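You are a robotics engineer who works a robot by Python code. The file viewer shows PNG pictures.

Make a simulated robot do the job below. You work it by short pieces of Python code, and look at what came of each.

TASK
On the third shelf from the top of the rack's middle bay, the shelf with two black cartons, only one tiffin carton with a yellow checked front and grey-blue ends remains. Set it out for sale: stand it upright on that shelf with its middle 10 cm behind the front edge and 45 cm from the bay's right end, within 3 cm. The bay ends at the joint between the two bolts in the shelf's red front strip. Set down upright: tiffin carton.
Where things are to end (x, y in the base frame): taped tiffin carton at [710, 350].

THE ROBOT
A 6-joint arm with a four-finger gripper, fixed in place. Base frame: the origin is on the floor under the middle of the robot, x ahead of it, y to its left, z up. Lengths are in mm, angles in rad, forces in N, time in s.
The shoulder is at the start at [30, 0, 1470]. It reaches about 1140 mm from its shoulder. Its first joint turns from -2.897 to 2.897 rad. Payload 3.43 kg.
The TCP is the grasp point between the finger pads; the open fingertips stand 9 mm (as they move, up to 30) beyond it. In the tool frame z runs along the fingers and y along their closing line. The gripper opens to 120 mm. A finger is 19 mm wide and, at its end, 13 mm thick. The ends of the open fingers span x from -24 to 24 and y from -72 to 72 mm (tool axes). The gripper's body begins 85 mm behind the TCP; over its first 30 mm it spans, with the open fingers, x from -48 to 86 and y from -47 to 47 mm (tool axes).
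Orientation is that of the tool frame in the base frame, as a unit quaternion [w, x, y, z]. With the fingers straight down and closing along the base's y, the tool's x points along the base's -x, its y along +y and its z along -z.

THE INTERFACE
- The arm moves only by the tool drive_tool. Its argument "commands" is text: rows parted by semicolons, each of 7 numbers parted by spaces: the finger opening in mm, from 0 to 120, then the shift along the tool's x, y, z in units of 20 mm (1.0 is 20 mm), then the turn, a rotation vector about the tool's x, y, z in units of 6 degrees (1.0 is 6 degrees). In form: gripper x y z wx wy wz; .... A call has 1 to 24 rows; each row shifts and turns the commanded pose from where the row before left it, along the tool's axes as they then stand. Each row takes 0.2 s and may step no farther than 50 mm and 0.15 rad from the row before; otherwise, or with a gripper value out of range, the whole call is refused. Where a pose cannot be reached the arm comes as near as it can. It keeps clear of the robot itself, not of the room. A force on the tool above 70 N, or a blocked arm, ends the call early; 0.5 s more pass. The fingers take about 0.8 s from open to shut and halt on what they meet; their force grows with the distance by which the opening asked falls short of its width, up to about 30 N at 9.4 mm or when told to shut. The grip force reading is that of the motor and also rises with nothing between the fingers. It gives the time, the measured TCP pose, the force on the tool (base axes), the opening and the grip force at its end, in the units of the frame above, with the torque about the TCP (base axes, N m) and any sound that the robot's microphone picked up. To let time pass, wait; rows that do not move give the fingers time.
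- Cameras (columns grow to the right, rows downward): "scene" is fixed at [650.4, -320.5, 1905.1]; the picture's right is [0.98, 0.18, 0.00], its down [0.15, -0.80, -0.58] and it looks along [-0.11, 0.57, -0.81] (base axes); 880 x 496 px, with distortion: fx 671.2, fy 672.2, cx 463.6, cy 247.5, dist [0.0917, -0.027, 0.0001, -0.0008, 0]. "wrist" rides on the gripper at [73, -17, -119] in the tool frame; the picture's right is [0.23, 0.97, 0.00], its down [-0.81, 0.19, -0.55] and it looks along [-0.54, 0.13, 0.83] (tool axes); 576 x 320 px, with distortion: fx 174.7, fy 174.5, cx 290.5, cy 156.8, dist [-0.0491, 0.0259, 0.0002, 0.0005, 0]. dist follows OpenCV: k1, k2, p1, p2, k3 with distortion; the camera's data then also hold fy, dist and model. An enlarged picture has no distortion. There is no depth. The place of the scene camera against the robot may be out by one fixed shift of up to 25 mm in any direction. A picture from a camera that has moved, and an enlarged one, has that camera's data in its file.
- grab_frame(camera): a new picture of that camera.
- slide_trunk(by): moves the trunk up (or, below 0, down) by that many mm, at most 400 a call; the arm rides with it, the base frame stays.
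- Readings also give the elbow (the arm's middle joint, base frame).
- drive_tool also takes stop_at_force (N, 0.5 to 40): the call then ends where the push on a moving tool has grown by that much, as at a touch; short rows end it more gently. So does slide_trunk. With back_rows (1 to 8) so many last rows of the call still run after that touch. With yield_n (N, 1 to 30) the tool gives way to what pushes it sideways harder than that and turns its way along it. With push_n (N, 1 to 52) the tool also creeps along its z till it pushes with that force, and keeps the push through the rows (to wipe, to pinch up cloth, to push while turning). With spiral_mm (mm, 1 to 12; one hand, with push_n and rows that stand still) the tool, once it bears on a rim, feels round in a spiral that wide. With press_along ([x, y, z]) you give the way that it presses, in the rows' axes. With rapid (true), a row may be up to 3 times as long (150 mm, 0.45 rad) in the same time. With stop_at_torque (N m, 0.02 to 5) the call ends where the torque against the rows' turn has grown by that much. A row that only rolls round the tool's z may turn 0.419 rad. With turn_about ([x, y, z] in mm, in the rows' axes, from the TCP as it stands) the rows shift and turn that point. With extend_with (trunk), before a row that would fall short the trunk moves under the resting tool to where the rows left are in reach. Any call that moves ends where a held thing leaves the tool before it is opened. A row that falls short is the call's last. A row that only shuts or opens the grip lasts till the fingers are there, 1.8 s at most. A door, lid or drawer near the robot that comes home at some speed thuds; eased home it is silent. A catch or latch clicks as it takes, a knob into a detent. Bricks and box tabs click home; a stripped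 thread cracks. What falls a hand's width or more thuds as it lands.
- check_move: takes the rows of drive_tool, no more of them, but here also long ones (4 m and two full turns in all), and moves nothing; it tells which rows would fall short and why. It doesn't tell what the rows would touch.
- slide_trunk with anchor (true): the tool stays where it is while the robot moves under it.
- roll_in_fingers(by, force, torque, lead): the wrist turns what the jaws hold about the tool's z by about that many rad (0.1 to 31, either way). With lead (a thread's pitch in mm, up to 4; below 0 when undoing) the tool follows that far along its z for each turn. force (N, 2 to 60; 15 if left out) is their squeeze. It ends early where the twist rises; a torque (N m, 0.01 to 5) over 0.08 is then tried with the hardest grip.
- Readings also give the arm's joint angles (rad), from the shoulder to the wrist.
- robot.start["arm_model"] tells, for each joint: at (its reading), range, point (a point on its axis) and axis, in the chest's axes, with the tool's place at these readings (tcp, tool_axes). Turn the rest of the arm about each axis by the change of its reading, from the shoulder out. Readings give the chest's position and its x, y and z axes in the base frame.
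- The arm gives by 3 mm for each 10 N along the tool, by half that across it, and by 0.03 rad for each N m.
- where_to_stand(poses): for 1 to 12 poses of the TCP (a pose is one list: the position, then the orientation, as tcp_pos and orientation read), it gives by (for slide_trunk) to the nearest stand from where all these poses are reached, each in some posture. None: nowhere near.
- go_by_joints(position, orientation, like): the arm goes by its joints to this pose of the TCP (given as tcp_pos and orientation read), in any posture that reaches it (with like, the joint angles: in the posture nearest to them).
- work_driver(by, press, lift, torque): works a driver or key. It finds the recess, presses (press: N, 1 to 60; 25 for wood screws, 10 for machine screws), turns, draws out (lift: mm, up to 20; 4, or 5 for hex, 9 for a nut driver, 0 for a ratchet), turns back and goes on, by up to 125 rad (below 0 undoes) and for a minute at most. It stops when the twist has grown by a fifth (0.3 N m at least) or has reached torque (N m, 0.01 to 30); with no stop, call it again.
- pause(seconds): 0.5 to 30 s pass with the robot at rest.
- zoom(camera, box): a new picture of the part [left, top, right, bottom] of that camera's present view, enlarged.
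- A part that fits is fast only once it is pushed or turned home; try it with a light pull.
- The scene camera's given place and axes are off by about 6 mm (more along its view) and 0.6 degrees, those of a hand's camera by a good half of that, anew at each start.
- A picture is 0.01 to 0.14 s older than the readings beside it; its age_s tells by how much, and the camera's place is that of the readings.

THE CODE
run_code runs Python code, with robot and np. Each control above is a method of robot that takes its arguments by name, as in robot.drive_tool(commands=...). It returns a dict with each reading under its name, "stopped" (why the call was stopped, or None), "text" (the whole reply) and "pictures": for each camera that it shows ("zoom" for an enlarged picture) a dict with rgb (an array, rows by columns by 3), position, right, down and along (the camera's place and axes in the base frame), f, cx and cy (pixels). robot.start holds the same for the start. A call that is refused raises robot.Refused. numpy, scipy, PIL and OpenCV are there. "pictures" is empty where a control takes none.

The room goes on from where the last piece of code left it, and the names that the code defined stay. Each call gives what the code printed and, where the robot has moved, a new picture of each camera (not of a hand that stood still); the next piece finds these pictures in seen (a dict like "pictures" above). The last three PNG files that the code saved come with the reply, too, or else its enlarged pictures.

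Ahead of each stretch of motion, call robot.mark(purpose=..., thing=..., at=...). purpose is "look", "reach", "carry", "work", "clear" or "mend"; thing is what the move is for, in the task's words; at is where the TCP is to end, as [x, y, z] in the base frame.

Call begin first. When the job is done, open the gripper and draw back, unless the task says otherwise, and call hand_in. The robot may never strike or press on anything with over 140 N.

Request:
begin()

```text
The code runs in /workdir/runs/start0.
time: 0.0
tcp_pos: [462.0, -152.7, 1384.7]
orientation: [-0.001, 0.0, 1.0, 0.0]
ft_force: [0.0, 0.0, 0.6]
wrist_torque: [-0.01, 0.0, 0.02]
width: 120.0
grasp_force: 0.1
joint angles: [0.342, 0.157, 0.0, 2.286, 0.0, 1.569, -0.344]
elbow: [89.2, -22.0, 1880.5]
trunk travel left (down, up): [-457.0, 83.0]
chest position: [3.2, -0.9, 1469.5]
chest axes: [[1.0, 0.0004, -0.0021], [-0.0004, 1.0, 0.0], [0.0021, 0.0, 1.0]]
at 0 s; pictures: scene, wrist
```

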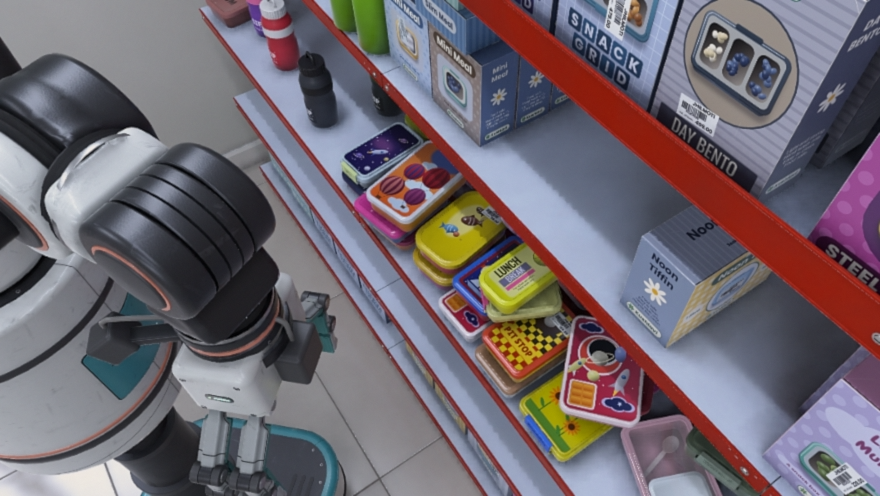

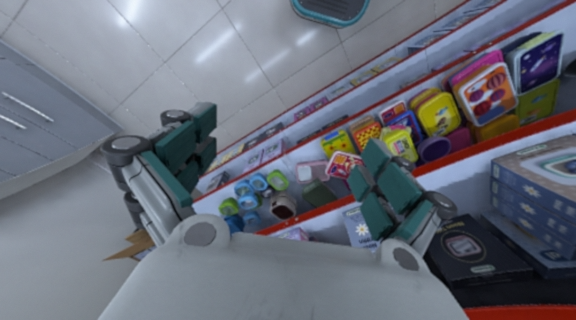

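```python
import json
for k,v in robot.start.items():
    if k=='pictures':
        for c,p in v.items():
            print(c,{a:(b if a!='rgb' else b.shape) for a,b in p.items()})
    else: print(k,v)
from PIL import Image
z=robot.zoom(camera='scene',box=[600,170,820,370])
z2=robot.zoom(camera='wrist',box=[288,120,576,320])
```

```text
stopped None
text time: 0.0
tcp_pos: [462.0, -152.7, 1384.7]
orientation: [-0.001, 0.0, 1.0, 0.0]
ft_force: [0.0, 0.0, 0.6]
wrist_torque: [-0.01, 0.0, 0.02]
width: 120.0
grasp_force: 0.1
joint angles: [0.342, 0.157, 0.0, 2.286, 0.0, 1.569, -0.344]
elbow: [89.2, -22.0, 1880.5]
trunk travel left (down, up): [-457.0, 83.0]
chest position: [3.2, -0.9, 1469.5]
chest axes: [[1.0, 0.0004, -0.0021], [-0.0004, 1.0, 0.0], [0.0021, 0.0, 1.0]]
time 0.0
tcp_pos [462.0, -152.7, 1384.7]
orientation [-0.001, 0.0, 1.0, 0.0]
ft_force [0.0, 0.0, 0.6]
wrist_torque [-0.01, 0.0, 0.02]
width 120.0
grasp_force 0.1
joint angles [0.342, 0.157, 0.0, 2.286, 0.0, 1.569, -0.344]
elbow [89.2, -22.0, 1880.5]
trunk travel left (down, up) [-457.0, 83.0]
chest position [3.2, -0.9, 1469.5]
chest axes [[1.0, 0.0004, -0.0021], [-0.0004, 1.0, 0.0], [0.0021, 0.0, 1.0]]
scene {'position': array([ 650.4, -320.5, 1905.1]), 'right': array([0.9828, 0.1845, 0.    ]), 'down': array([ 0.1502, -0.8002, -0.5807]), 'along': array([-0.1071,  0.5707, -0.8141]), 'f': 671.2, 'cx': 463.6, 'cy': 247.5, 'fy': 672.2, 'dist': array([ 0.0917, -0.027 ,  0.0001, -0.0008,  0.    ]), 'model': 'radial', 'age_s': 0.041, 'rgb': (496, 880, 3)}
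wrist {'position': array([ 388.2, -169.8, 1504.9]), 'right': array([-2.309e-01,  9.730e-01, -1.000e-04]), 'down': array([0.8114, 0.1926, 0.5519]), 'along': array([ 0.537 ,  0.1274, -0.8339]), 'f': 174.7, 'cx': 290.5, 'cy': 156.8, 'fy': 174.5, 'dist': array([-0.0491,  0.0259,  0.0002,  0.0005,  0.    ]), 'model': 'radial', 'age_s': 0.049, 'rgb': (320, 576, 3)}
arm_model {'at': [0.34261, 0.15621, 0.0, 2.28725, 0.00035, 1.56975, -0.34296], 'range': [[-2.86234, 2.86234], [-0.90757, 1.46608], [0.0, 0.0], [0.48869, 2.9147], [-2.86234, 2.86234], [-2.00713, 2.00713], [-3.00197, 3.00197]], 'point': [[27.3, 0.0, -174.2], [27.0, 0.0, 0.8], [45.0, -6.5, 124.1], [87.1, -21.8, 411.8], [360.4, -119.1, 160.2], [454.6, -152.7, 160.4], [454.8, -152.7, 95.4]], 'axis': [[0.0021, 0.0, -1.0], [0.0, 0.0, 0.0], [0.0, 0.0, 0.0], [0.0, 0.0, 0.0], [0.9419, -0.336, 0.0019], [0.336, 0.9419, 0.001], [0.0031, -0.0001, -1.0]], 'slides': [False, False, False, False, False, False, False], 'tcp': [455.3, -152.7, -82.6], 'tool_axes': [[-1.0, -0.0003, -0.0031], [-0.0004, 1.0, -0.0001], [0.0031, -0.0001, -1.0]]}
at 0 s; pictures: 002_zoom.png, 003_zoom.png
```

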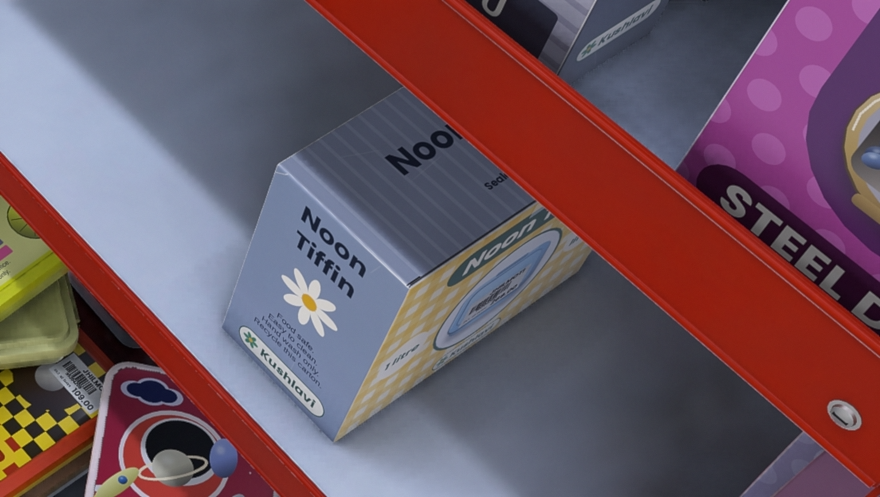

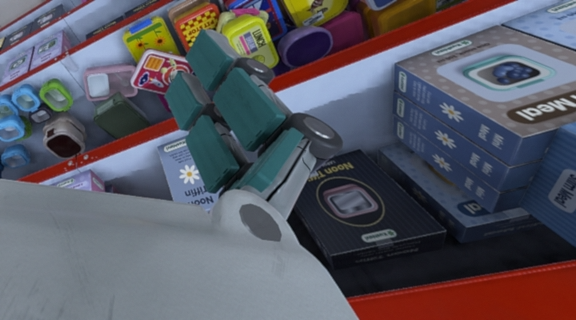

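```python
import cv2
def zm(cam,box,name=None):
    r=robot.zoom(camera=cam,box=box)
    p=r['pictures']['zoom']
    if name: Image.fromarray(p['rgb']).save(name)
    return p
za=zm('scene',[380,0,680,170],'a.png')
zb=zm('scene',[660,330,880,496],'b.png')
zc=zm('wrist',[260,170,400,260],'c.png')
for p in (za,zb,zc): print({a:(b if a!='rgb' else b.shape) for a,b in p.items()})
print({a:(b if a!='rgb' else b.shape) for a,b in z['pictures']['zoom'].items()})
print({a:(b if a!='rgb' else b.shape) for a,b in z2['pictures']['zoom'].items()})
```

```text
{'position': array([ 650.4, -320.5, 1905.1]), 'right': array([0.9828, 0.1845, 0.    ]), 'down': array([ 0.1502, -0.8002, -0.5807]), 'along': array([-0.1071,  0.5707, -0.8141]), 'f': 1983.4, 'cx': 246.3, 'cy': 722.6, 'age_s': 0.041, 'rgb': (497, 880, 3)}
{'position': array([ 650.4, -320.5, 1905.1]), 'right': array([0.9828, 0.1845, 0.    ]), 'down': array([ 0.1502, -0.8002, -0.5807]), 'along': array([-0.1071,  0.5707, -0.8141]), 'f': 2038.7, 'cx': -467.6, 'cy': -243.0, 'age_s': 0.041, 'rgb': (497, 880, 3)}
{'position': array([ 388.2, -169.8, 1504.9]), 'right': array([-2.309e-01,  9.730e-01, -1.000e-04]), 'down': array([0.8114, 0.1926, 0.5519]), 'along': array([ 0.537 ,  0.1274, -0.8339]), 'f': 605.0, 'cx': 148.0, 'cy': -45.8, 'age_s': 0.049, 'rgb': (320, 576, 3)}
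{'position': array([ 650.4, -320.5, 1905.1]), 'right': array([0.9828, 0.1845, 0.    ]), 'down': array([ 0.1502, -0.8002, -0.5807]), 'along': array([-0.1071,  0.5707, -0.8141]), 'f': 1680.9, 'cx': -166.7, 'cy': 192.8, 'age_s': 0.041, 'rgb': (497, 880, 3)}
{'position': array([ 388.2, -169.8, 1504.9]), 'right': array([-2.309e-01,  9.730e-01, -1.000e-04]), 'down': array([0.8114, 0.1926, 0.5519]), 'along': array([ 0.537 ,  0.1274, -0.8339]), 'f': 273.0, 'cx': 75.9, 'cy': 58.7, 'age_s': 0.049, 'rgb': (320, 576, 3)}
at 0 s; pictures: a.png, b.png, c.png
```

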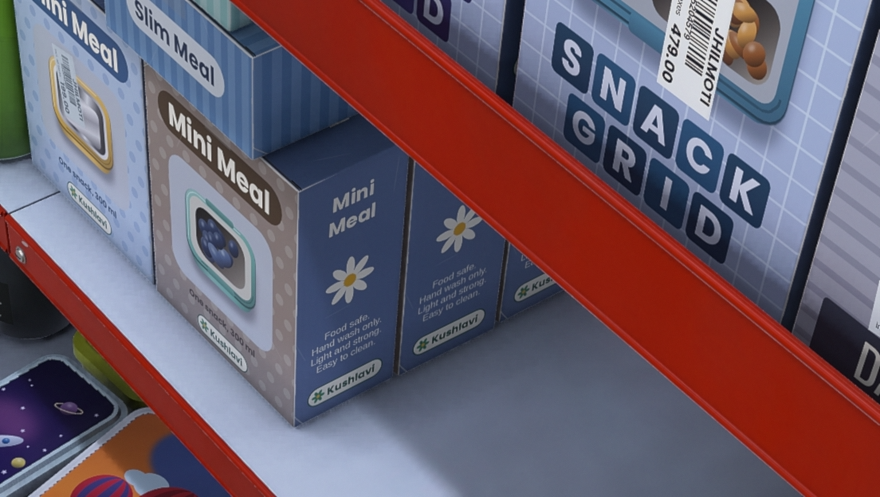

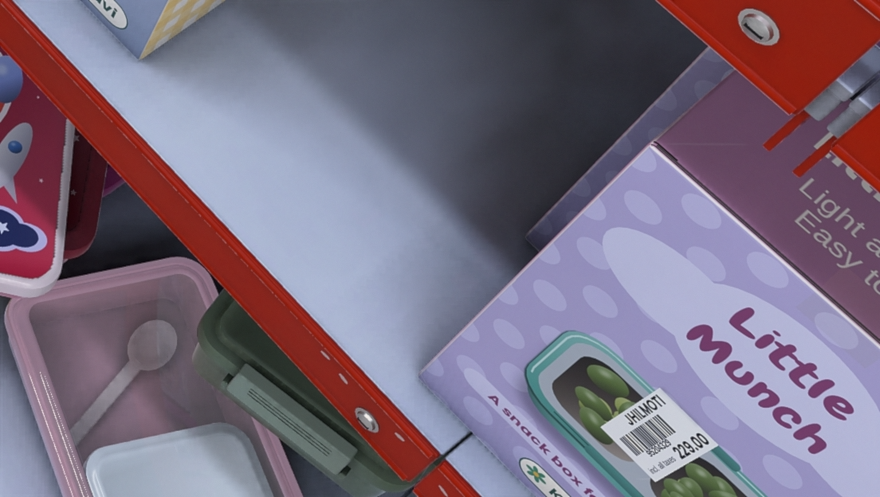

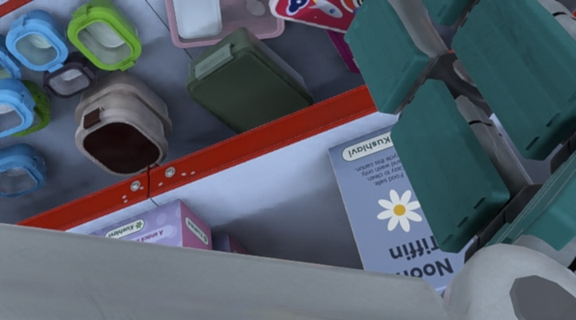

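```python
def ray(p,u,v):
    if 'dist' in p and p.get('dist') is not None:
        K=np.array([[p['f'],0,p['cx']],[0,p.get('fy',p['f']),p['cy']],[0,0,1]])
        x,y=cv2.undistortPoints(np.array([[[u,v]]],float),K,np.array(p['dist'],float))[0,0]
    else:
        x=(u-p['cx'])/p['f'];y=(v-p['cy'])/p['f']
    d=np.array(p['along'])+x*np.array(p['right'])+y*np.array(p['down'])
    return np.array(p['position'],float),d/np.linalg.norm(d)
def tri(*rs):
    A=np.zeros((3,3));b=np.zeros(3)
    for o,d in rs:
        M=np.eye(3)-np.outer(d,d);A+=M;b+=M@o
    X=np.linalg.solve(A,b)
    return X.round(1),[round(float(np.linalg.norm(np.cross(X-o,d))),1) for o,d in rs]
def onz(r,z):
    o,d=r;return (o+d*(z-o[2])/d[2]).round(1)
def proj(p,X):
    X=np.atleast_2d(np.array(X,float))-p['position']
    c=np.stack([X@p['right'],X@p['down'],X@p['along']],1)
    if p.get('dist') is not None:
        K=np.array([[p['f'],0,p['cx']],[0,p.get('fy',p['f']),p['cy']],[0,0,1]])
        return cv2.projectPoints(c,np.zeros(3),np.zeros(3),K,np.array(p['dist'],float))[0][:,0]
    return np.stack([p['cx']+p['f']*c[:,0]/c[:,2],p['cy']+p['f']*c[:,1]/c[:,2]],1)
zs=z['pictures']['zoom'];zw=z2['pictures']['zoom']
print('bolt',tri(ray(zb,367,420),ray(zc,170,172)))
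print('joint',tri(ray(zb,444,455),ray(zc,149,198)))
print('carton',tri(ray(zs,336,441),ray(zc,330,148)))
print('mini',tri(ray(za,298,426),ray(zw,396,63)))
```

```text
bolt (array([ 930.1,  -11.6, 1087.5]), [5.4, 5.4])
joint (array([ 951. ,  -29.2, 1108.9]), [6.4, 6.4])
carton (array([ 837.6,  130.7, 1099.8]), [2.8, 2.8])
mini (array([ 530.6,  464.1, 1089.3]), [4.5, 4.5])
at 0 s; pictures: none, as the robot has not moved
```

```python
S=robot.start['pictures']['scene'];W=robot.start['pictures']['wrist']
for zz in (1090,1100,1110):
    print(zz)
    J=onz(ray(zb,444,455),zz); J2=onz(ray(za,9,213),zz)
    print(' joint',J,'left joint',J2,np.linalg.norm(J2-J), 'edge',onz(ray(zb,22,0),zz),onz(ray(za,275,496),zz))
    u=(J2-J)/np.linalg.norm(J2-J);n=np.array([u[1],-u[0],0])
    print(' u',u,'n',n,'target',J+450*u+100*n)
    for nm,px in dict(A=(336,441),B=(222,326),C=(590,259)).items():
        P=onz(ray(zs,*px),zz);print(' ',nm,P,((P-J)@u).round(1),((P-J)@n).round(1))
    P=onz(ray(za,298,426),zz);print(' mini',P,((P-J)@u).round(1),((P-J)@n).round(1))
    P=onz(ray(za,560,291),zz);print(' mini',P,((P-J)@u).round(1),((P-J)@n).round(1))
zd=zm('scene',[610,200,790,350],'a.png')
ze=zm('wrist',[400,140,576,320],'b.png')
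Image.fromarray(W['rgb']).resize((1728,960),Image.LANCZOS).save('c.png')
```

```text
1090
 joint [ 959.2  -15.3 1090. ] left joint [ 327.6  604.1 1090. ] 884.6326469218735 edge [ 785.9  159.  1090. ] [ 530.5  404.2 1090. ]
 u [-0.71396868  0.70017764  0.        ] n [0.70017764 0.71396868 0.        ] target [ 707.93185975  371.17680615 1090.        ]
  A [ 839.7  139.4 1090. ] 193.6 26.8
  B [ 775.6  200.7 1090. ] 282.3 25.7
  C [ 982.7  285.5 1090. ] 193.8 231.2
 mini [ 533.9  458.6 1090. ] 635.5 40.6
 mini [ 669.   596.9 1090. ] 635.8 233.9
1100
 joint [ 955.4  -19.1 1100. ] left joint [ 331.6  592.8 1100. ] 873.8123654423757 edge [ 784.2  153.1 1100. ] [ 531.9  395.3 1100. ]
 u [-0.71388324  0.70026475  0.        ] n [0.70026475 0.71388324 0.        ] target [ 704.17901861  367.40746242 1100.        ]
  A [ 837.4  133.8 1100. ] 191.3 26.5
  B [ 774.   194.3 1100. ] 278.9 25.3
  C [ 978.7  278.  1100. ] 191.4 228.4
 mini [ 535.3  449.1 1100. ] 627.8 40.1
 mini [ 668.7  585.6 1100. ] 628.1 230.9
1110
 joint [ 951.7  -22.8 1110. ] left joint [ 335.6  581.4 1110. ] 862.9234322928078 edge [ 782.6  147.2 1110. ] [ 533.4  386.4 1110. ]
 u [-0.71396833  0.700178    0.        ] n [0.700178   0.71396833 0.        ] target [ 700.43205213  363.67693123 1110.        ]
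  A [ 835.1  128.1 1110. ] 188.9 26.1
  B [ 772.5  187.9 1110. ] 275.5 25.0
  C [ 974.6  270.6 1110. ] 189.1 225.5
 mini [ 536.8  439.5 1110. ] 619.9 39.6
 mini [ 668.5  574.3 1110. ] 620.3 228.0
at 0 s; pictures: a.png, b.png, c.png
```

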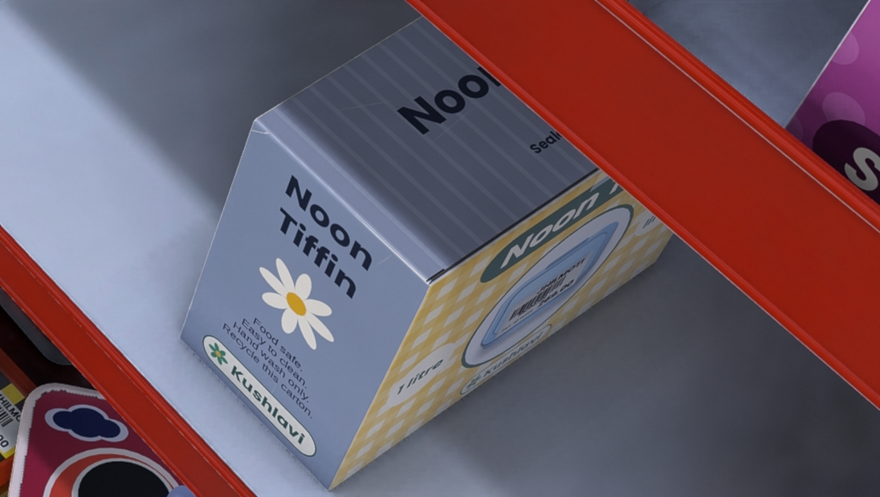

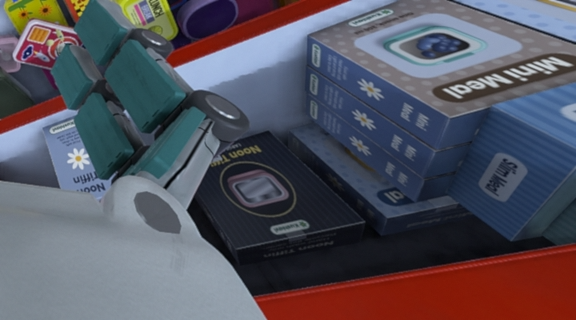

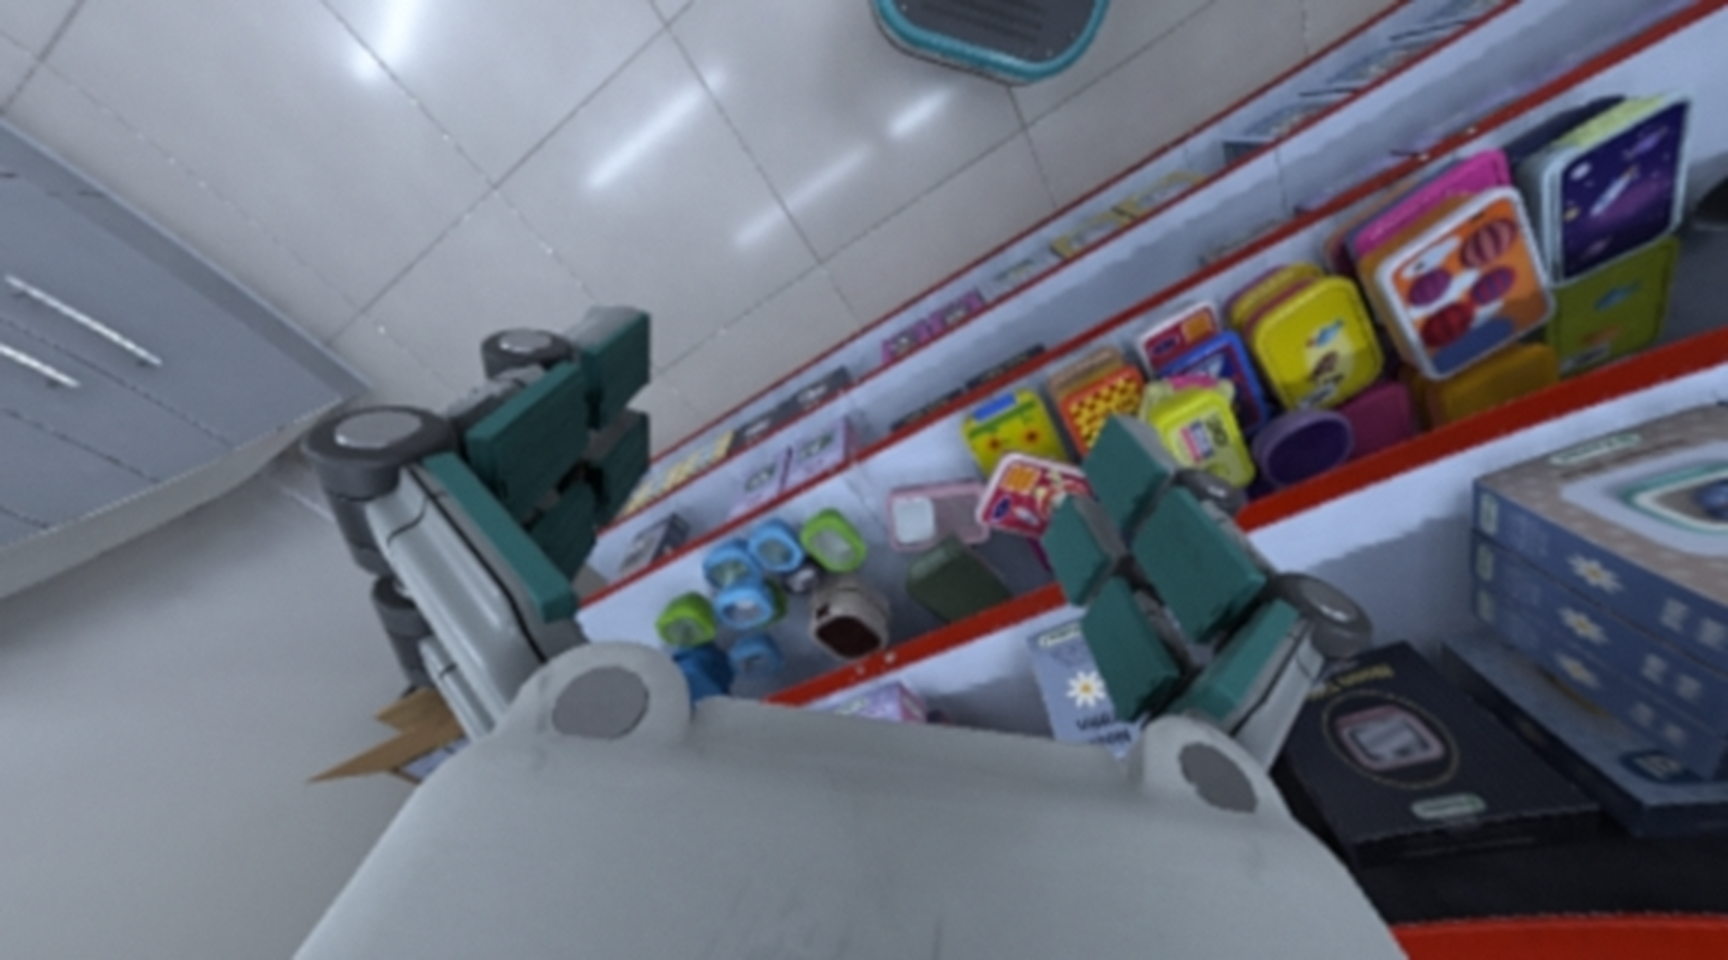

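```python
zz=1100
J=onz(ray(zb,444,455),zz); J2=onz(ray(za,9,213),zz)
u=(J2-J)/np.linalg.norm(J2-J);n=np.array([u[1],-u[0],0]);up=np.array([0,0,1.])
def onn(r,nn,J0=None):
    J0=J if J0 is None else J0
    o,d=r;return o+d*((nn-(o-J0)@n)/(d@n))
def loc(P): return np.array([(P-J)@u,(P-J)@n,P[2]]).round(1)
for px in [(331,490),(181,335),(655,262)]: print('bottom',loc(onz(ray(zd,*px),zz)))
for px in [(430,283),(253,121)]: print('top',loc(onn(ray(zd,*px),26)))
print('upper strip low',loc(onn(ray(zd,410,3),0)),loc(onn(ray(zd,878,408),0)),'high',loc(onn(ray(zd,630,0),0)))
print('upper bolt',loc(onn(ray(zb,757,27),0)),'lower bolt',loc(onn(ray(zb,367,420),0)))
print('wrist upper strip',loc(onn(ray(ze,258,296),0)),loc(onn(ray(ze,574,243),0)))
print('wrist edge',loc(onz(ray(zc,149,198),zz)),loc(onz(ray(ze,345,1),zz)),loc(onz(ray(ze,2,133),zz)))
print('wrist mini',loc(onz(ray(ze,307,35),zz)),loc(onz(ray(ze,309,118),zz)))
print('wrist carton',loc(onz(ray(zc,330,148),zz)))
for px in [(270,131),(365,222),(237,250),(243,263),(364,238)]:
    print('black',px,loc(onz(ray(ze,*px),zz)),loc(onn(ray(ze,*px),260)))
from scipy.spatial.transform import Rotation as Rot, Slerp
def Rq(q): return Rot.from_quat([q[1],q[2],q[3],q[0]])
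def qR(R): 
    q=R.as_quat();return [q[3],q[0],q[1],q[2]]
def Rtool(pitch,camup=True,nn=None):
    nn=n if nn is None else nn
    a=np.radians(pitch);zt=nn*np.cos(a)-up*np.sin(a);xt=nn*np.sin(a)+up*np.cos(a)
    if not camup: xt=-xt
    return Rot.from_matrix(np.stack([xt,np.cross(zt,xt),zt],1))
def rows(P0,R0,path):
    out=[]
    for g,P,R in path:
        d=R0.inv().apply(P-P0)/20;w=np.degrees((R0.inv()*R).as_rotvec())/6
        out.append('%.1f %.4f %.4f %.4f %.4f %.4f %.4f'%(g,*d,*w));P0,R0=P,R
    return '; '.join(out)
def W3(a,b,c): 
    P=J+a*u+b*n;P[2]=c;return P
P0=np.array(robot.start['tcp_pos']);R0=Rq(robot.start['orientation'])
print('start loc',loc(P0))
for cu in (True,False):
    R=Rtool(15,cu)
    print(cu,robot.check_move(commands=rows(P0,R0,[(120,W3(235,-90,1230),R),(120,W3(235,85,1175),R),(120,W3(450,65,1190),R)]))['text'])
```

```text
bottom [ 191.    25.7 1100. ]
bottom [ 278.8   25.7 1100. ]
bottom [ 189.8  216.4 1100. ]
top [ 194.5   26.  1249.7]
top [ 281.3   26.  1247.4]
upper strip low [ 229.    -0.  1385.2] [  60.4    0.  1385.5] high [ 171.     0.  1444.2]
upper bolt [  31.3   -0.  1404.6] lower bolt [  27.1    0.  1072.6]
wrist upper strip [ 351.9    0.  1395.5] [ 576.1    0.  1394.8]
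wrist edge [ -13.    -6.7 1100. ] [ 683.7   -7.1 1100. ] [ 108.3   -7.2 1100. ]
wrist mini [ 636.2   36.1 1100. ] [ 642.   274.6 1100. ]
wrist carton [ 187.3   21.  1100. ]
black (270, 131) [ 575.1  279.1 1100. ] [ 568.3  260.  1109.9]
black (365, 222) [ 778.3  860.2 1100. ] [ 567.7  260.  1278.1]
black (237, 250) [ 464.7  871.6 1100. ] [ 391.2  260.  1279.9]
black (243, 263) [ 471.8  990.5 1100. ] [ 387.6  260.  1297.8]
black (364, 238) [ 785.5  978.4 1100. ] [ 550.   260.  1296.1]
start loc [ 258.7 -440.9 1384.7]
True would fall short: row 1, 3 (row 1: joint 3 at its end (1 is at the shoulder); short by 19.0 mm and 0.122 rad; the last pose is in reach with the trunk moved by -100.0 mm; with extend_with the robot looks for a place from which the rows are in reach)
False would fall short: row 1, 2, 3 (row 1: joint 3 at its end (1 is at the shoulder); short by 77.0 mm and 0.314 rad; the last pose is in reach with the trunk moved by -100.0 mm; with extend_with the robot looks for a place from which the rows are in reach)
at 0 s; pictures: scene, wrist
```

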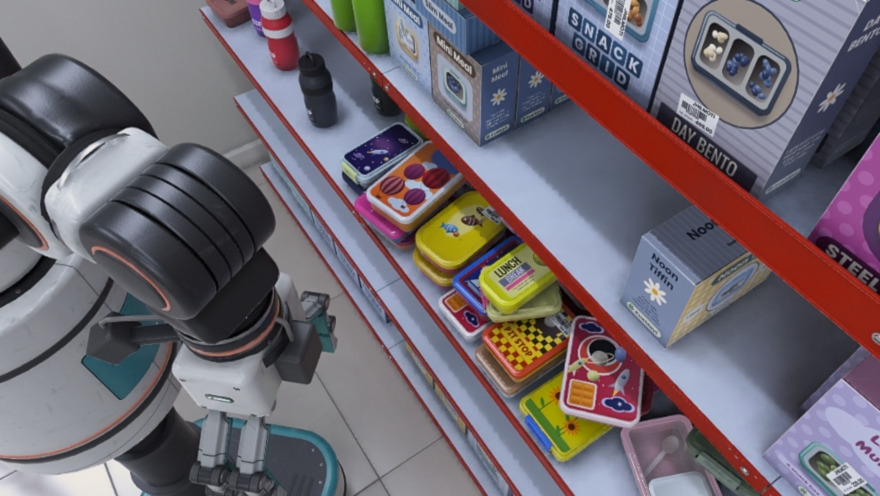

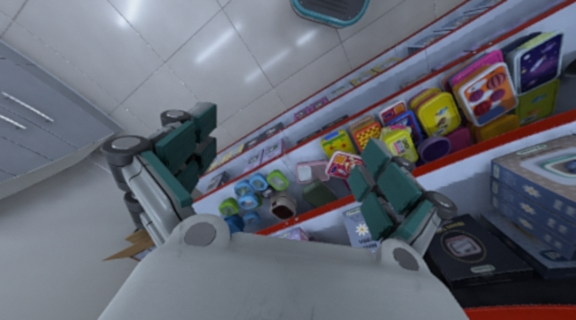

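```python
from scipy.optimize import least_squares
am=robot.start['arm_model']
at=np.array(am['at']);pts=np.array(am['point']);ax=np.array(am['axis']);rng=np.array(am['range'])
print(rng)
for cu in (True,False):
  for pitch in (0,15,25,35):
    R=Rtool(pitch,cu)
    poses=[list(P)+qR(R) for P in (W3(235,-70,1175+150*np.tan(np.radians(pitch))),W3(235,80,1175),W3(450,60,1190),W3(450,60,1175),W3(450,-80,1175+140*np.tan(np.radians(pitch))))]
    print(cu,pitch,robot.where_to_stand(poses=poses)['text'])
```

```text
[[-2.86234  2.86234]
 [-0.90757  1.46608]
 [ 0.       0.     ]
 [ 0.48869  2.9147 ]
 [-2.86234  2.86234]
 [-2.00713  2.00713]
 [-3.00197  3.00197]]
True 0 by: -300.0
True 15 by: -200.0
True 25 by: -200.0
True 35 by: -100.0
False 0 by: -300.0
False 15 by: -200.0
False 25 by: -200.0
False 35 by: -100.0
at 0 s; pictures: scene, wrist
```

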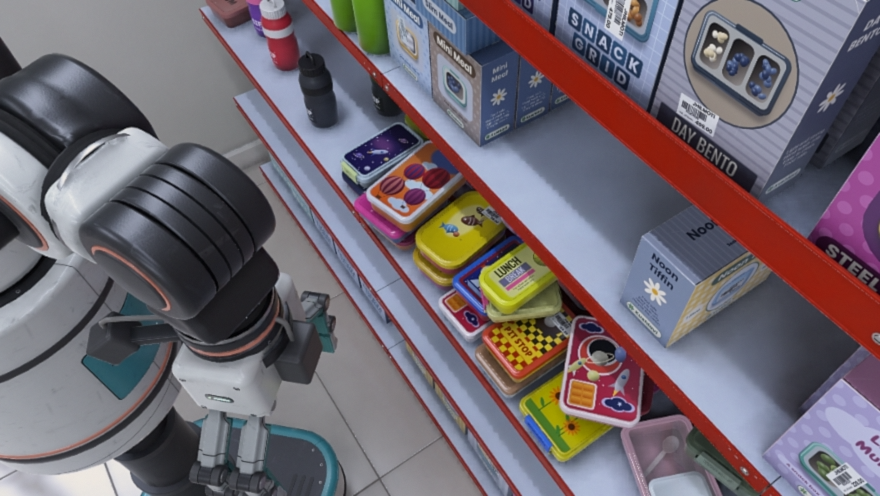

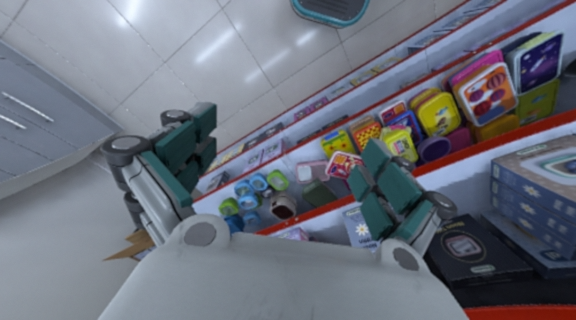

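```python
ax[1]=ax[3]=[0.336,0.9419,0.0];ax[2]=[0,0,1]
ax=ax/np.linalg.norm(ax,axis=1)[:,None]
Tt=np.array(am['tcp']);Rt=Rot.from_matrix(np.array(am['tool_axes']).T)
C0=np.array(robot.start['chest position'])
def fk(q,dz=0,allp=False):
    P=np.vstack([pts,Tt]).astype(float);R=Rt
    for i in range(6,-1,-1):
        r=Rot.from_rotvec(ax[i]*(q[i]-at[i]))
        P[i+1:]=pts[i]+r.apply(P[i+1:]-pts[i]);R=r*R
    P=P+C0+[0,0,dz]
    return (P,R) if allp else (P[-1],R)
idx=[0,1,3,4,5,6]
def ik(P,R,q0,dz=0):
    def f(x):
        q=np.zeros(7);q[idx]=x;p,r=fk(q,dz)
        return np.r_[(p-P)/300,(r*R.inv()).as_rotvec()]
    s=least_squares(f,np.array(q0)[idx]);q=np.zeros(7);q[idx]=s.x
    return q,s.cost
def seg(Pa,Ra,Pb,Rb,N):
    sl=Slerp([0,1],Rot.concatenate([Ra,Rb]))
    return [(Pa+(Pb-Pa)*t,sl(t)) for t in np.linspace(0,1,N+1)[1:]]
np.set_printoptions(suppress=True,precision=3,linewidth=160)
for dz in (-200,):
 for cu in (True,False):
  for pitch in (20,):
    R=Rtool(pitch,cu);tp=np.tan(np.radians(pitch))
    way=[W3(235,-70,1180+150*tp),W3(235,80,1180),W3(450,60,1190),W3(450,-80,1180+140*tp)]
    q=at.copy();Pa,Ra=P0+[0,0,dz],R0
    print(dz,cu,pitch)
    for k,Pb in enumerate(way):
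        for P,Rr in seg(Pa,Ra,Pb,R,12 if k==0 else 3):
            q,c=ik(P,Rr,q,dz);A,_=fk(q,dz,True)
            print(k,q,round(c,6),loc(A[3]),loc(A[5]),loc(P))
        Pa,Ra=Pb,R
```

```text
-200 True 20
0 [ 0.331  0.238  0.     2.189  0.1    1.667 -0.16 ] 0.0 [ 585.2 -593.4 1674.7] [ 229.3 -423.7 1429.9] [ 256.7 -410.  1188.9]
0 [0.331 0.302 0.    2.111 0.213 1.737 0.024] 0.0 [ 562.3 -582.3 1667.7] [ 203.4 -411.  1428.4] [ 254.7 -379.1 1193. ]
0 [0.332 0.358 0.    2.049 0.337 1.778 0.213] 0.0 [ 542.2 -573.  1660.2] [ 181.7 -401.5 1423.3] [ 252.8 -348.2 1197.2]
0 [0.333 0.406 0.    2.002 0.464 1.788 0.403] 0.0 [ 525.3 -565.2 1652.8] [ 165.  -394.4 1415.2] [ 250.8 -317.3 1201.3]
0 [0.333 0.445 0.    1.973 0.591 1.766 0.591] 0.0 [ 511.9 -558.7 1646. ] [ 154.  -388.6 1404.5] [ 248.8 -286.3 1205.5]
0 [0.328 0.476 0.    1.961 0.713 1.713 0.77 ] 0.0 [ 502.1 -553.  1640.5] [ 149.  -383.  1391.8] [ 246.8 -255.4 1209.6]
0 [0.317 0.497 0.    1.964 0.825 1.632 0.938] 0.0 [ 495.8 -547.6 1636.2] [ 150.1 -376.6 1378. ] [ 244.9 -224.5 1213.8]
0 [0.298 0.512 0.    1.979 0.928 1.526 1.093] 0.0 [ 492.8 -541.9 1633.3] [ 157.3 -368.2 1363.7] [ 242.9 -193.6 1218. ]
0 [0.271 0.52  0.    2.004 1.022 1.397 1.237] 0.0 [ 492.8 -535.5 1631.6] [ 170.1 -357.  1349.8] [ 240.9 -162.7 1222.1]
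0 [0.233 0.524 0.    2.032 1.108 1.249 1.373] 0.0 [ 495.5 -527.8 1630.8] [ 188. -342. 1337.] [ 238.9 -131.8 1226.3]
0 [0.182 0.526 0.    2.06  1.186 1.083 1.504] 0.0 [ 500.4 -518.6 1630.3] [ 209.9 -322.7 1326. ] [ 237.  -100.9 1230.4]
0 [0.121 0.529 0.    2.08  1.254 0.901 1.638] 0.0 [ 507.3 -507.6 1629.9] [ 235.  -298.4 1317.7] [ 235.   -70.  1234.6]
1 [0.053 0.616 0.    1.989 1.244 0.839 1.671] 0.0 [ 493.5 -476.4 1610.3] [ 235.  -248.4 1299.5] [ 235.   -20.  1216.4]
1 [-0.008  0.707  0.     1.884  1.222  0.787  1.717] 0.0 [ 482.3 -444.7 1587.1] [ 235.  -198.4 1281.3] [ 235.    30.  1198.2]
1 [-0.062  0.802  0.     1.764  1.185  0.746  1.778] 0.0 [ 473.6 -413.3 1560.2] [ 235.  -148.4 1263.1] [ 235.   80. 1180.]
2 [-0.143  0.705  0.     1.931  1.242  0.647  1.719] 0.0 [ 510.1 -421.2 1587.6] [ 306.7 -155.  1266.4] [ 306.7   73.3 1183.3]
2 [-0.238  0.62   0.     2.071  1.302  0.542  1.673] 0.0 [ 545.8 -430.2 1609.2] [ 378.3 -161.7 1269.7] [ 378.3   66.7 1186.7]
2 [-0.349  0.547  0.     2.188  1.363  0.428  1.637] 0.0 [ 580.4 -440.2 1625.9] [ 450.  -168.4 1273.1] [ 450.   60. 1190.]
3 [-0.307  0.451  0.     2.302  1.404  0.464  1.578] 0.0 [ 588.7 -475.4 1645. ] [ 450.  -215.  1286.7] [ 450.    13.3 1203.7]
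3 [-0.256  0.352  0.     2.409  1.418  0.51   1.545] 0.0 [ 600.2 -512.3 1661. ] [ 450.  -261.7 1300.4] [ 450.   -33.3 1217.3]
3 [-0.196  0.25   0.     2.507  1.408  0.568  1.534] 0.0 [ 615.8 -550.6 1673.5] [ 450.  -308.4 1314. ] [ 450.  -80. 1231.]
-200 False 20
0 [ 0.316  0.157  0.     2.284  0.069  1.5   -0.376] 0.0 [ 615.4 -606.6 1681.2] [ 265.4 -433.2 1430.6] [ 256.7 -410.  1188.9]
0 [ 0.297  0.153  0.     2.289  0.142  1.424 -0.422] 0.0 [ 617.7 -606.4 1681.5] [ 271.2 -426.2 1430.8] [ 254.7 -379.1 1193. ]
0 [ 0.278  0.155  0.     2.292  0.219  1.347 -0.478] 0.0 [ 617.2 -604.8 1681.4] [ 275.3 -419.  1428.5] [ 252.8 -348.2 1197.2]
0 [ 0.261  0.166  0.     2.292  0.3    1.267 -0.543] 0.0 [ 614.1 -601.7 1680.7] [ 277.7 -411.4 1423.7] [ 250.8 -317.3 1201.3]
0 [ 0.244  0.184  0.     2.289  0.389  1.189 -0.62 ] 0.0 [ 608.2 -597.  1679.4] [ 278.4 -403.  1416.6] [ 248.8 -286.3 1205.5]
0 [ 0.228  0.211  0.     2.281  0.486  1.114 -0.711] 0.0 [ 599.6 -590.2 1677.2] [ 277.4 -393.5 1407.3] [ 246.8 -255.4 1209.6]
0 [ 0.211  0.245  0.     2.268  0.594  1.046 -0.817] 0.0 [ 588.5 -581.5 1674. ] [ 274.6 -382.6 1395.9] [ 244.9 -224.5 1213.8]
0 [ 0.194  0.288  0.     2.249  0.713  0.986 -0.937] 0.0 [ 575.  -570.6 1669.3] [ 270.  -370.1 1382.8] [ 242.9 -193.6 1218. ]
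0 [ 0.177  0.338  0.     2.221  0.843  0.94  -1.071] 0.0 [ 559.7 -557.7 1662.9] [ 263.6 -355.6 1368.2] [ 240.9 -162.7 1222.1]
0 [ 0.159  0.396  0.     2.184  0.98   0.91  -1.214] 0.0 [ 543.  -542.7 1654.4] [ 255.6 -339.  1352.2] [ 238.9 -131.8 1226.3]
0 [ 0.14   0.459  0.     2.138  1.119  0.897 -1.361] 0.0 [ 525.3 -526.  1643.5] [ 246.  -319.9 1335.3] [ 237.  -100.9 1230.4]
0 [ 0.121  0.529  0.     2.08   1.254  0.901 -1.503] 0.0 [ 507.3 -507.6 1629.9] [ 235.  -298.3 1317.8] [ 235.   -70.  1234.6]
1 [ 0.053  0.616  0.     1.989  1.244  0.839 -1.471] 0.0 [ 493.5 -476.4 1610.3] [ 235.  -248.3 1299.6] [ 235.   -20.  1216.4]
1 [-0.008  0.707  0.     1.884  1.221  0.787 -1.425] 0.0 [ 482.3 -444.7 1587.1] [ 235.  -198.3 1281.4] [ 235.    30.  1198.2]
1 [-0.062  0.802  0.     1.764  1.185  0.746 -1.364] 0.0 [ 473.6 -413.3 1560.2] [ 235.  -148.3 1263.2] [ 235.   80. 1180.]
2 [-0.143  0.705  0.     1.931  1.242  0.647 -1.422] 0.0 [ 510.1 -421.2 1587.7] [ 306.6 -155.  1266.5] [ 306.7   73.3 1183.3]
2 [-0.238  0.62   0.     2.071  1.302  0.542 -1.468] 0.0 [ 545.9 -430.2 1609.2] [ 378.3 -161.7 1269.8] [ 378.3   66.7 1186.7]
2 [-0.349  0.547  0.     2.188  1.363  0.428 -1.504] 0.0 [ 580.4 -440.2 1626. ] [ 450.  -168.3 1273.2] [ 450.   60. 1190.]
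3 [-0.307  0.451  0.     2.302  1.403  0.464 -1.563] 0.0 [ 588.7 -475.4 1645. ] [ 450.  -215.  1286.8] [ 450.    13.3 1203.7]
3 [-0.256  0.352  0.     2.409  1.417  0.51  -1.596] 0.0 [ 600.2 -512.3 1661. ] [ 450.  -261.7 1300.5] [ 450.   -33.3 1217.3]
3 [-0.196  0.25   0.     2.507  1.407  0.568 -1.607] 0.0 [ 615.8 -550.6 1673.5] [ 450.  -308.3 1314.1] [ 450.  -80. 1231.]
at 0 s; pictures: none, as the robot has not moved
```

```python
def toolx(px,xx,p=W,P=P0,R=R0):
    o,d=ray(p,(px[0]+.5)/3-.5,(px[1]+.5)/3-.5);o=R.inv().apply(o-P);d=R.inv().apply(d)
    return (o+d*(xx-o[0])/d[0]).round(1)
for nm,px in dict(Ltip=(650,314),Ldist_base=(592,350),Lmid_top=(583,366),Lmid_base=(492,438),Lprox_top=(455,458),Lprox_base=(572,595),Lj3=(525,342),Lj2=(375,430),Lj1=(600,703),
   Rtip=(1116,417),Rdist_base=(1160,470),Rmid_top=(1177,487),Rmid_base=(1248,575),Rprox_top=(1280,602),Rprox_base=(1190,700),Rj3=(1215,483),Rj2=(1325,600),Rj1=(1218,775)).items():
    print(nm,toolx(px,24),toolx(px,28))
zf=zm('scene',[70,270,350,496],'a.png')
zg=zm('wrist',[90,80,470,290],'b.png')
```

```text
Ltip [ 24.  -61.8   8. ] [ 28.  -58.2  -2.2]
Ldist_base [ 24.  -64.3 -18.3] [ 28.  -60.5 -26.4]
Lmid_top [ 24.  -62.7 -25.9] [ 28.  -59.  -33.4]
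Lmid_base [ 24.  -63.3 -53.9] [ 28.  -59.6 -59.2]
Lprox_top [ 24.  -64.7 -60. ] [ 28.  -60.9 -64.8]
Lprox_base [ 24.  -39.8 -79.7] [ 28.  -38.  -82.9]
Lj3 [ 24.  -76.2 -20.9] [ 28.  -71.5 -28.8]
Lj2 [ 24.  -77.  -57.1] [ 28.  -72.2 -62.2]
Lj1 [ 24.  -31.8 -91.6] [ 28.  -30.6 -93.9]
Rtip [24.  64.6  9.1] [28.  58.  -1.2]
Rdist_base [ 24.   64.7 -17.7] [ 28.   58.1 -25.9]
Rmid_top [ 24.   65.6 -24.4] [ 28.   59.  -32.1]
Rmid_base [ 24.   65.1 -52.4] [ 28.   58.5 -57.8]
Rprox_top [ 24.   67.4 -58.4] [ 28.   60.7 -63.3]
Rprox_base [ 24.   36.7 -81.2] [ 28.   32.4 -84.3]
Rj3 [ 24.   79.3 -18.3] [ 28.   71.6 -26.4]
Rj2 [ 24.   79.  -55.5] [ 28.   71.4 -60.7]
Rj1 [ 24.   34.9 -90.8] [ 28.   30.7 -93.1]
at 0 s; pictures: a.png, b.png
```

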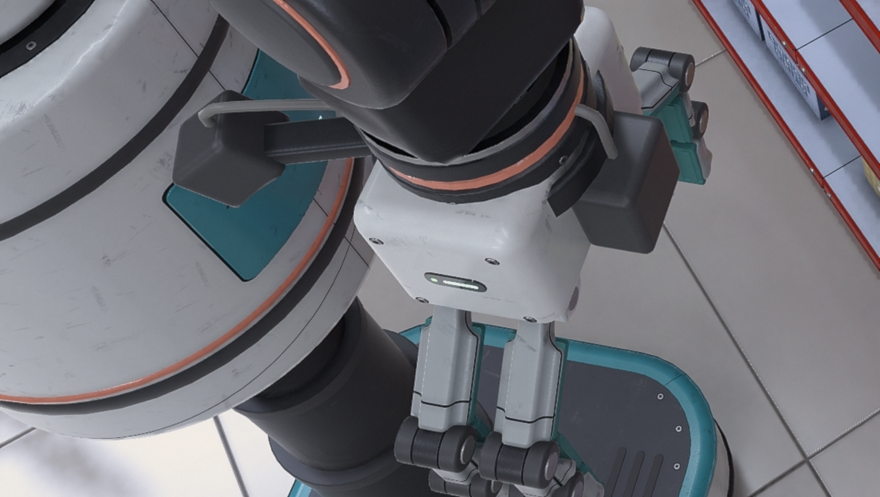

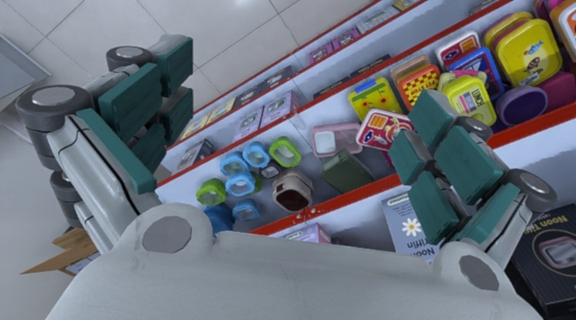

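```python
PITCH=15;tp=np.tan(np.radians(PITCH))
Rg=Rtool(PITCH)
Ppre=W3(233,-70,1180+130*tp)
robot.mark(purpose='reach',thing='tiffin carton',at=[float(v) for v in W3(233,60,1180)])
r=robot.slide_trunk(by=-200);print(r['text'])
def state(r): return np.array(r['tcp_pos'],float),Rq(r['orientation'])
def ease(N,k=4):
    v=np.minimum(np.minimum(np.arange(1,N+1),np.arange(N,0,-1))/k,1.);return np.cumsum(v)/v.sum()
Pc,Rc=state(r)
sl=Slerp([0,1],Rot.concatenate([Rc,Rg]))
path=[(120,Pc+(Ppre-Pc)*t,sl(t)) for t in ease(22,3)]
cmd=rows(Pc,Rc,path)
print((Rc.inv()*Rg).magnitude()*np.diff(ease(22,3)).max())
print(robot.check_move(commands=cmd)['text'])
print(robot.check_move(commands=rows(Pc,Rc,[path[10],path[-1],(120,W3(233,60,1180),Rg),(120,W3(233,60,1200),Rg),(120,W3(450,35,1200),Rg),(120,W3(450,35,1172),Rg),(120,W3(450,-90,1215),Rg)]))['text'])
```

```text
time: 3.0
tcp_pos: [459.6, -152.0, 1184.0]
orientation: [-0.001, 0.0, 1.0, 0.0]
ft_force: [-0.2, -0.1, -0.1]
wrist_torque: [0.01, -0.02, -0.02]
width: 120.0
grasp_force: 0.1
joint angles: [0.344, 0.157, 0.0, 2.288, 0.0, 1.571, -0.344]
elbow: [93.2, -19.8, 1678.6]
trunk travel left (down, up): [-257.0, 283.0]
chest position: [3.3, 0.6, 1270.8]
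chest axes: [[1.0, 0.0, -0.0021], [0.0, 1.0, 0.0], [0.0021, 0.0, 1.0]]
0.12583742858945438
every row is in reach
every row is in reach
at 3 s; pictures: scene, wrist
```

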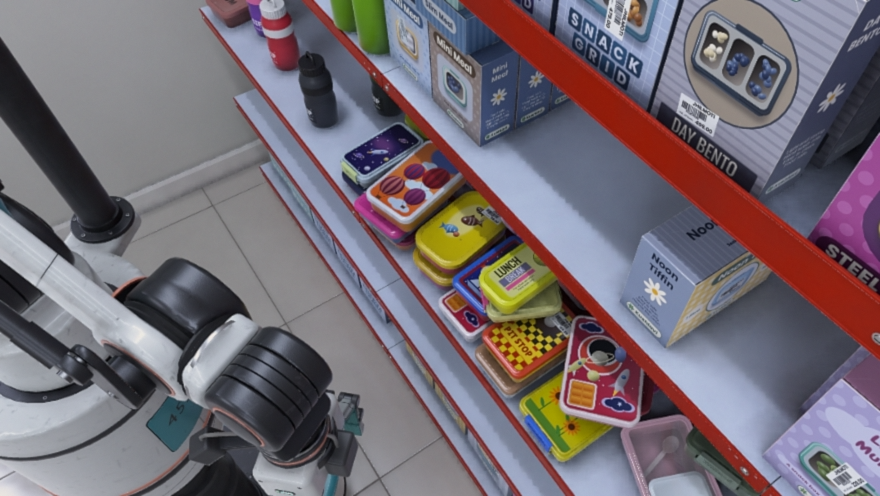

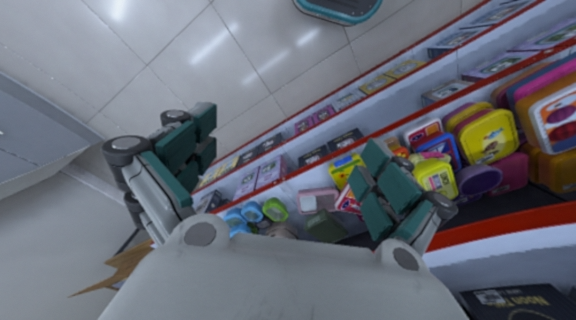

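```python
W1=seen['wrist']
robot.mark(purpose='reach',thing='tiffin carton',at=[float(v) for v in Ppre])
r=robot.drive_tool(commands=cmd);print(r['text'])
Pc,Rc=state(r);print(loc(Pc),Pc-Ppre,(Rc*Rg.inv()).as_rotvec())
```

```text
time: 7.9
tcp_pos: [740.7, 93.8, 1215.7]
orientation: [-0.236, 0.73, 0.307, 0.563]
ft_force: [-0.2, 0.0, -0.2]
wrist_torque: [0.01, 0.0, -0.03]
width: 120.0
grasp_force: 0.2
joint angles: [0.136, 0.63, 0.0, 2.588, 1.257, 0.955, 1.752]
elbow: [274.4, -33.1, 1606.9]
joints allow a turn about the tool's z of: [1.222, -4.712]
trunk travel left (down, up): [-257.0, 283.0]
chest position: [3.3, 0.6, 1270.7]
chest axes: [[1.0, 0.0, -0.0032], [0.0, 1.0, -0.0004], [0.0032, 0.0004, 1.0]]
[ 232.3  -69.7 1215.7] [ 0.653 -0.29   0.867] [ 0.002 -0.004  0.   ]
at 8 s; pictures: scene, wrist
```

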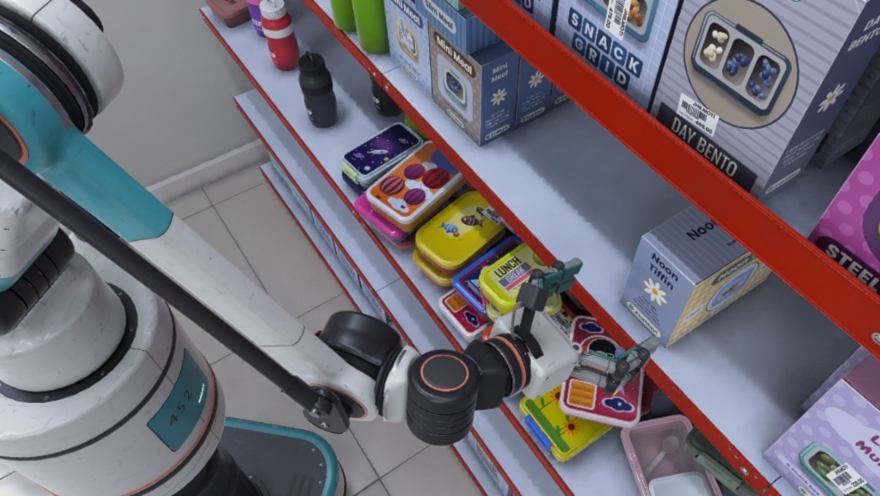

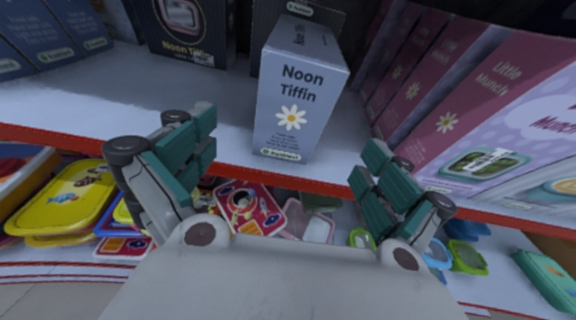

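```python
W2=seen['wrist'];S2=seen['scene']
def big(p,name,k=2):
    im=Image.fromarray(p['rgb']);im=im.resize((im.width*k,im.height*k),Image.LANCZOS);im.save(name)
    q=dict(p);q['rgb']=np.array(im);q['f']=p['f']*k;q['cx']=(p['cx']+.5)*k-.5;q['cy']=(p['cy']+.5)*k-.5
    if 'fy' in p:q['fy']=p['fy']*k
    return q
w1=big(zm('wrist',[200,0,400,190]),'a.png',3)
w2=big(zm('wrist',[380,150,520,240]),'b.png',2)
s1=zm('scene',[500,240,700,410],'c.png')
```

```text
at 8 s; pictures: a.png, b.png, c.png
```

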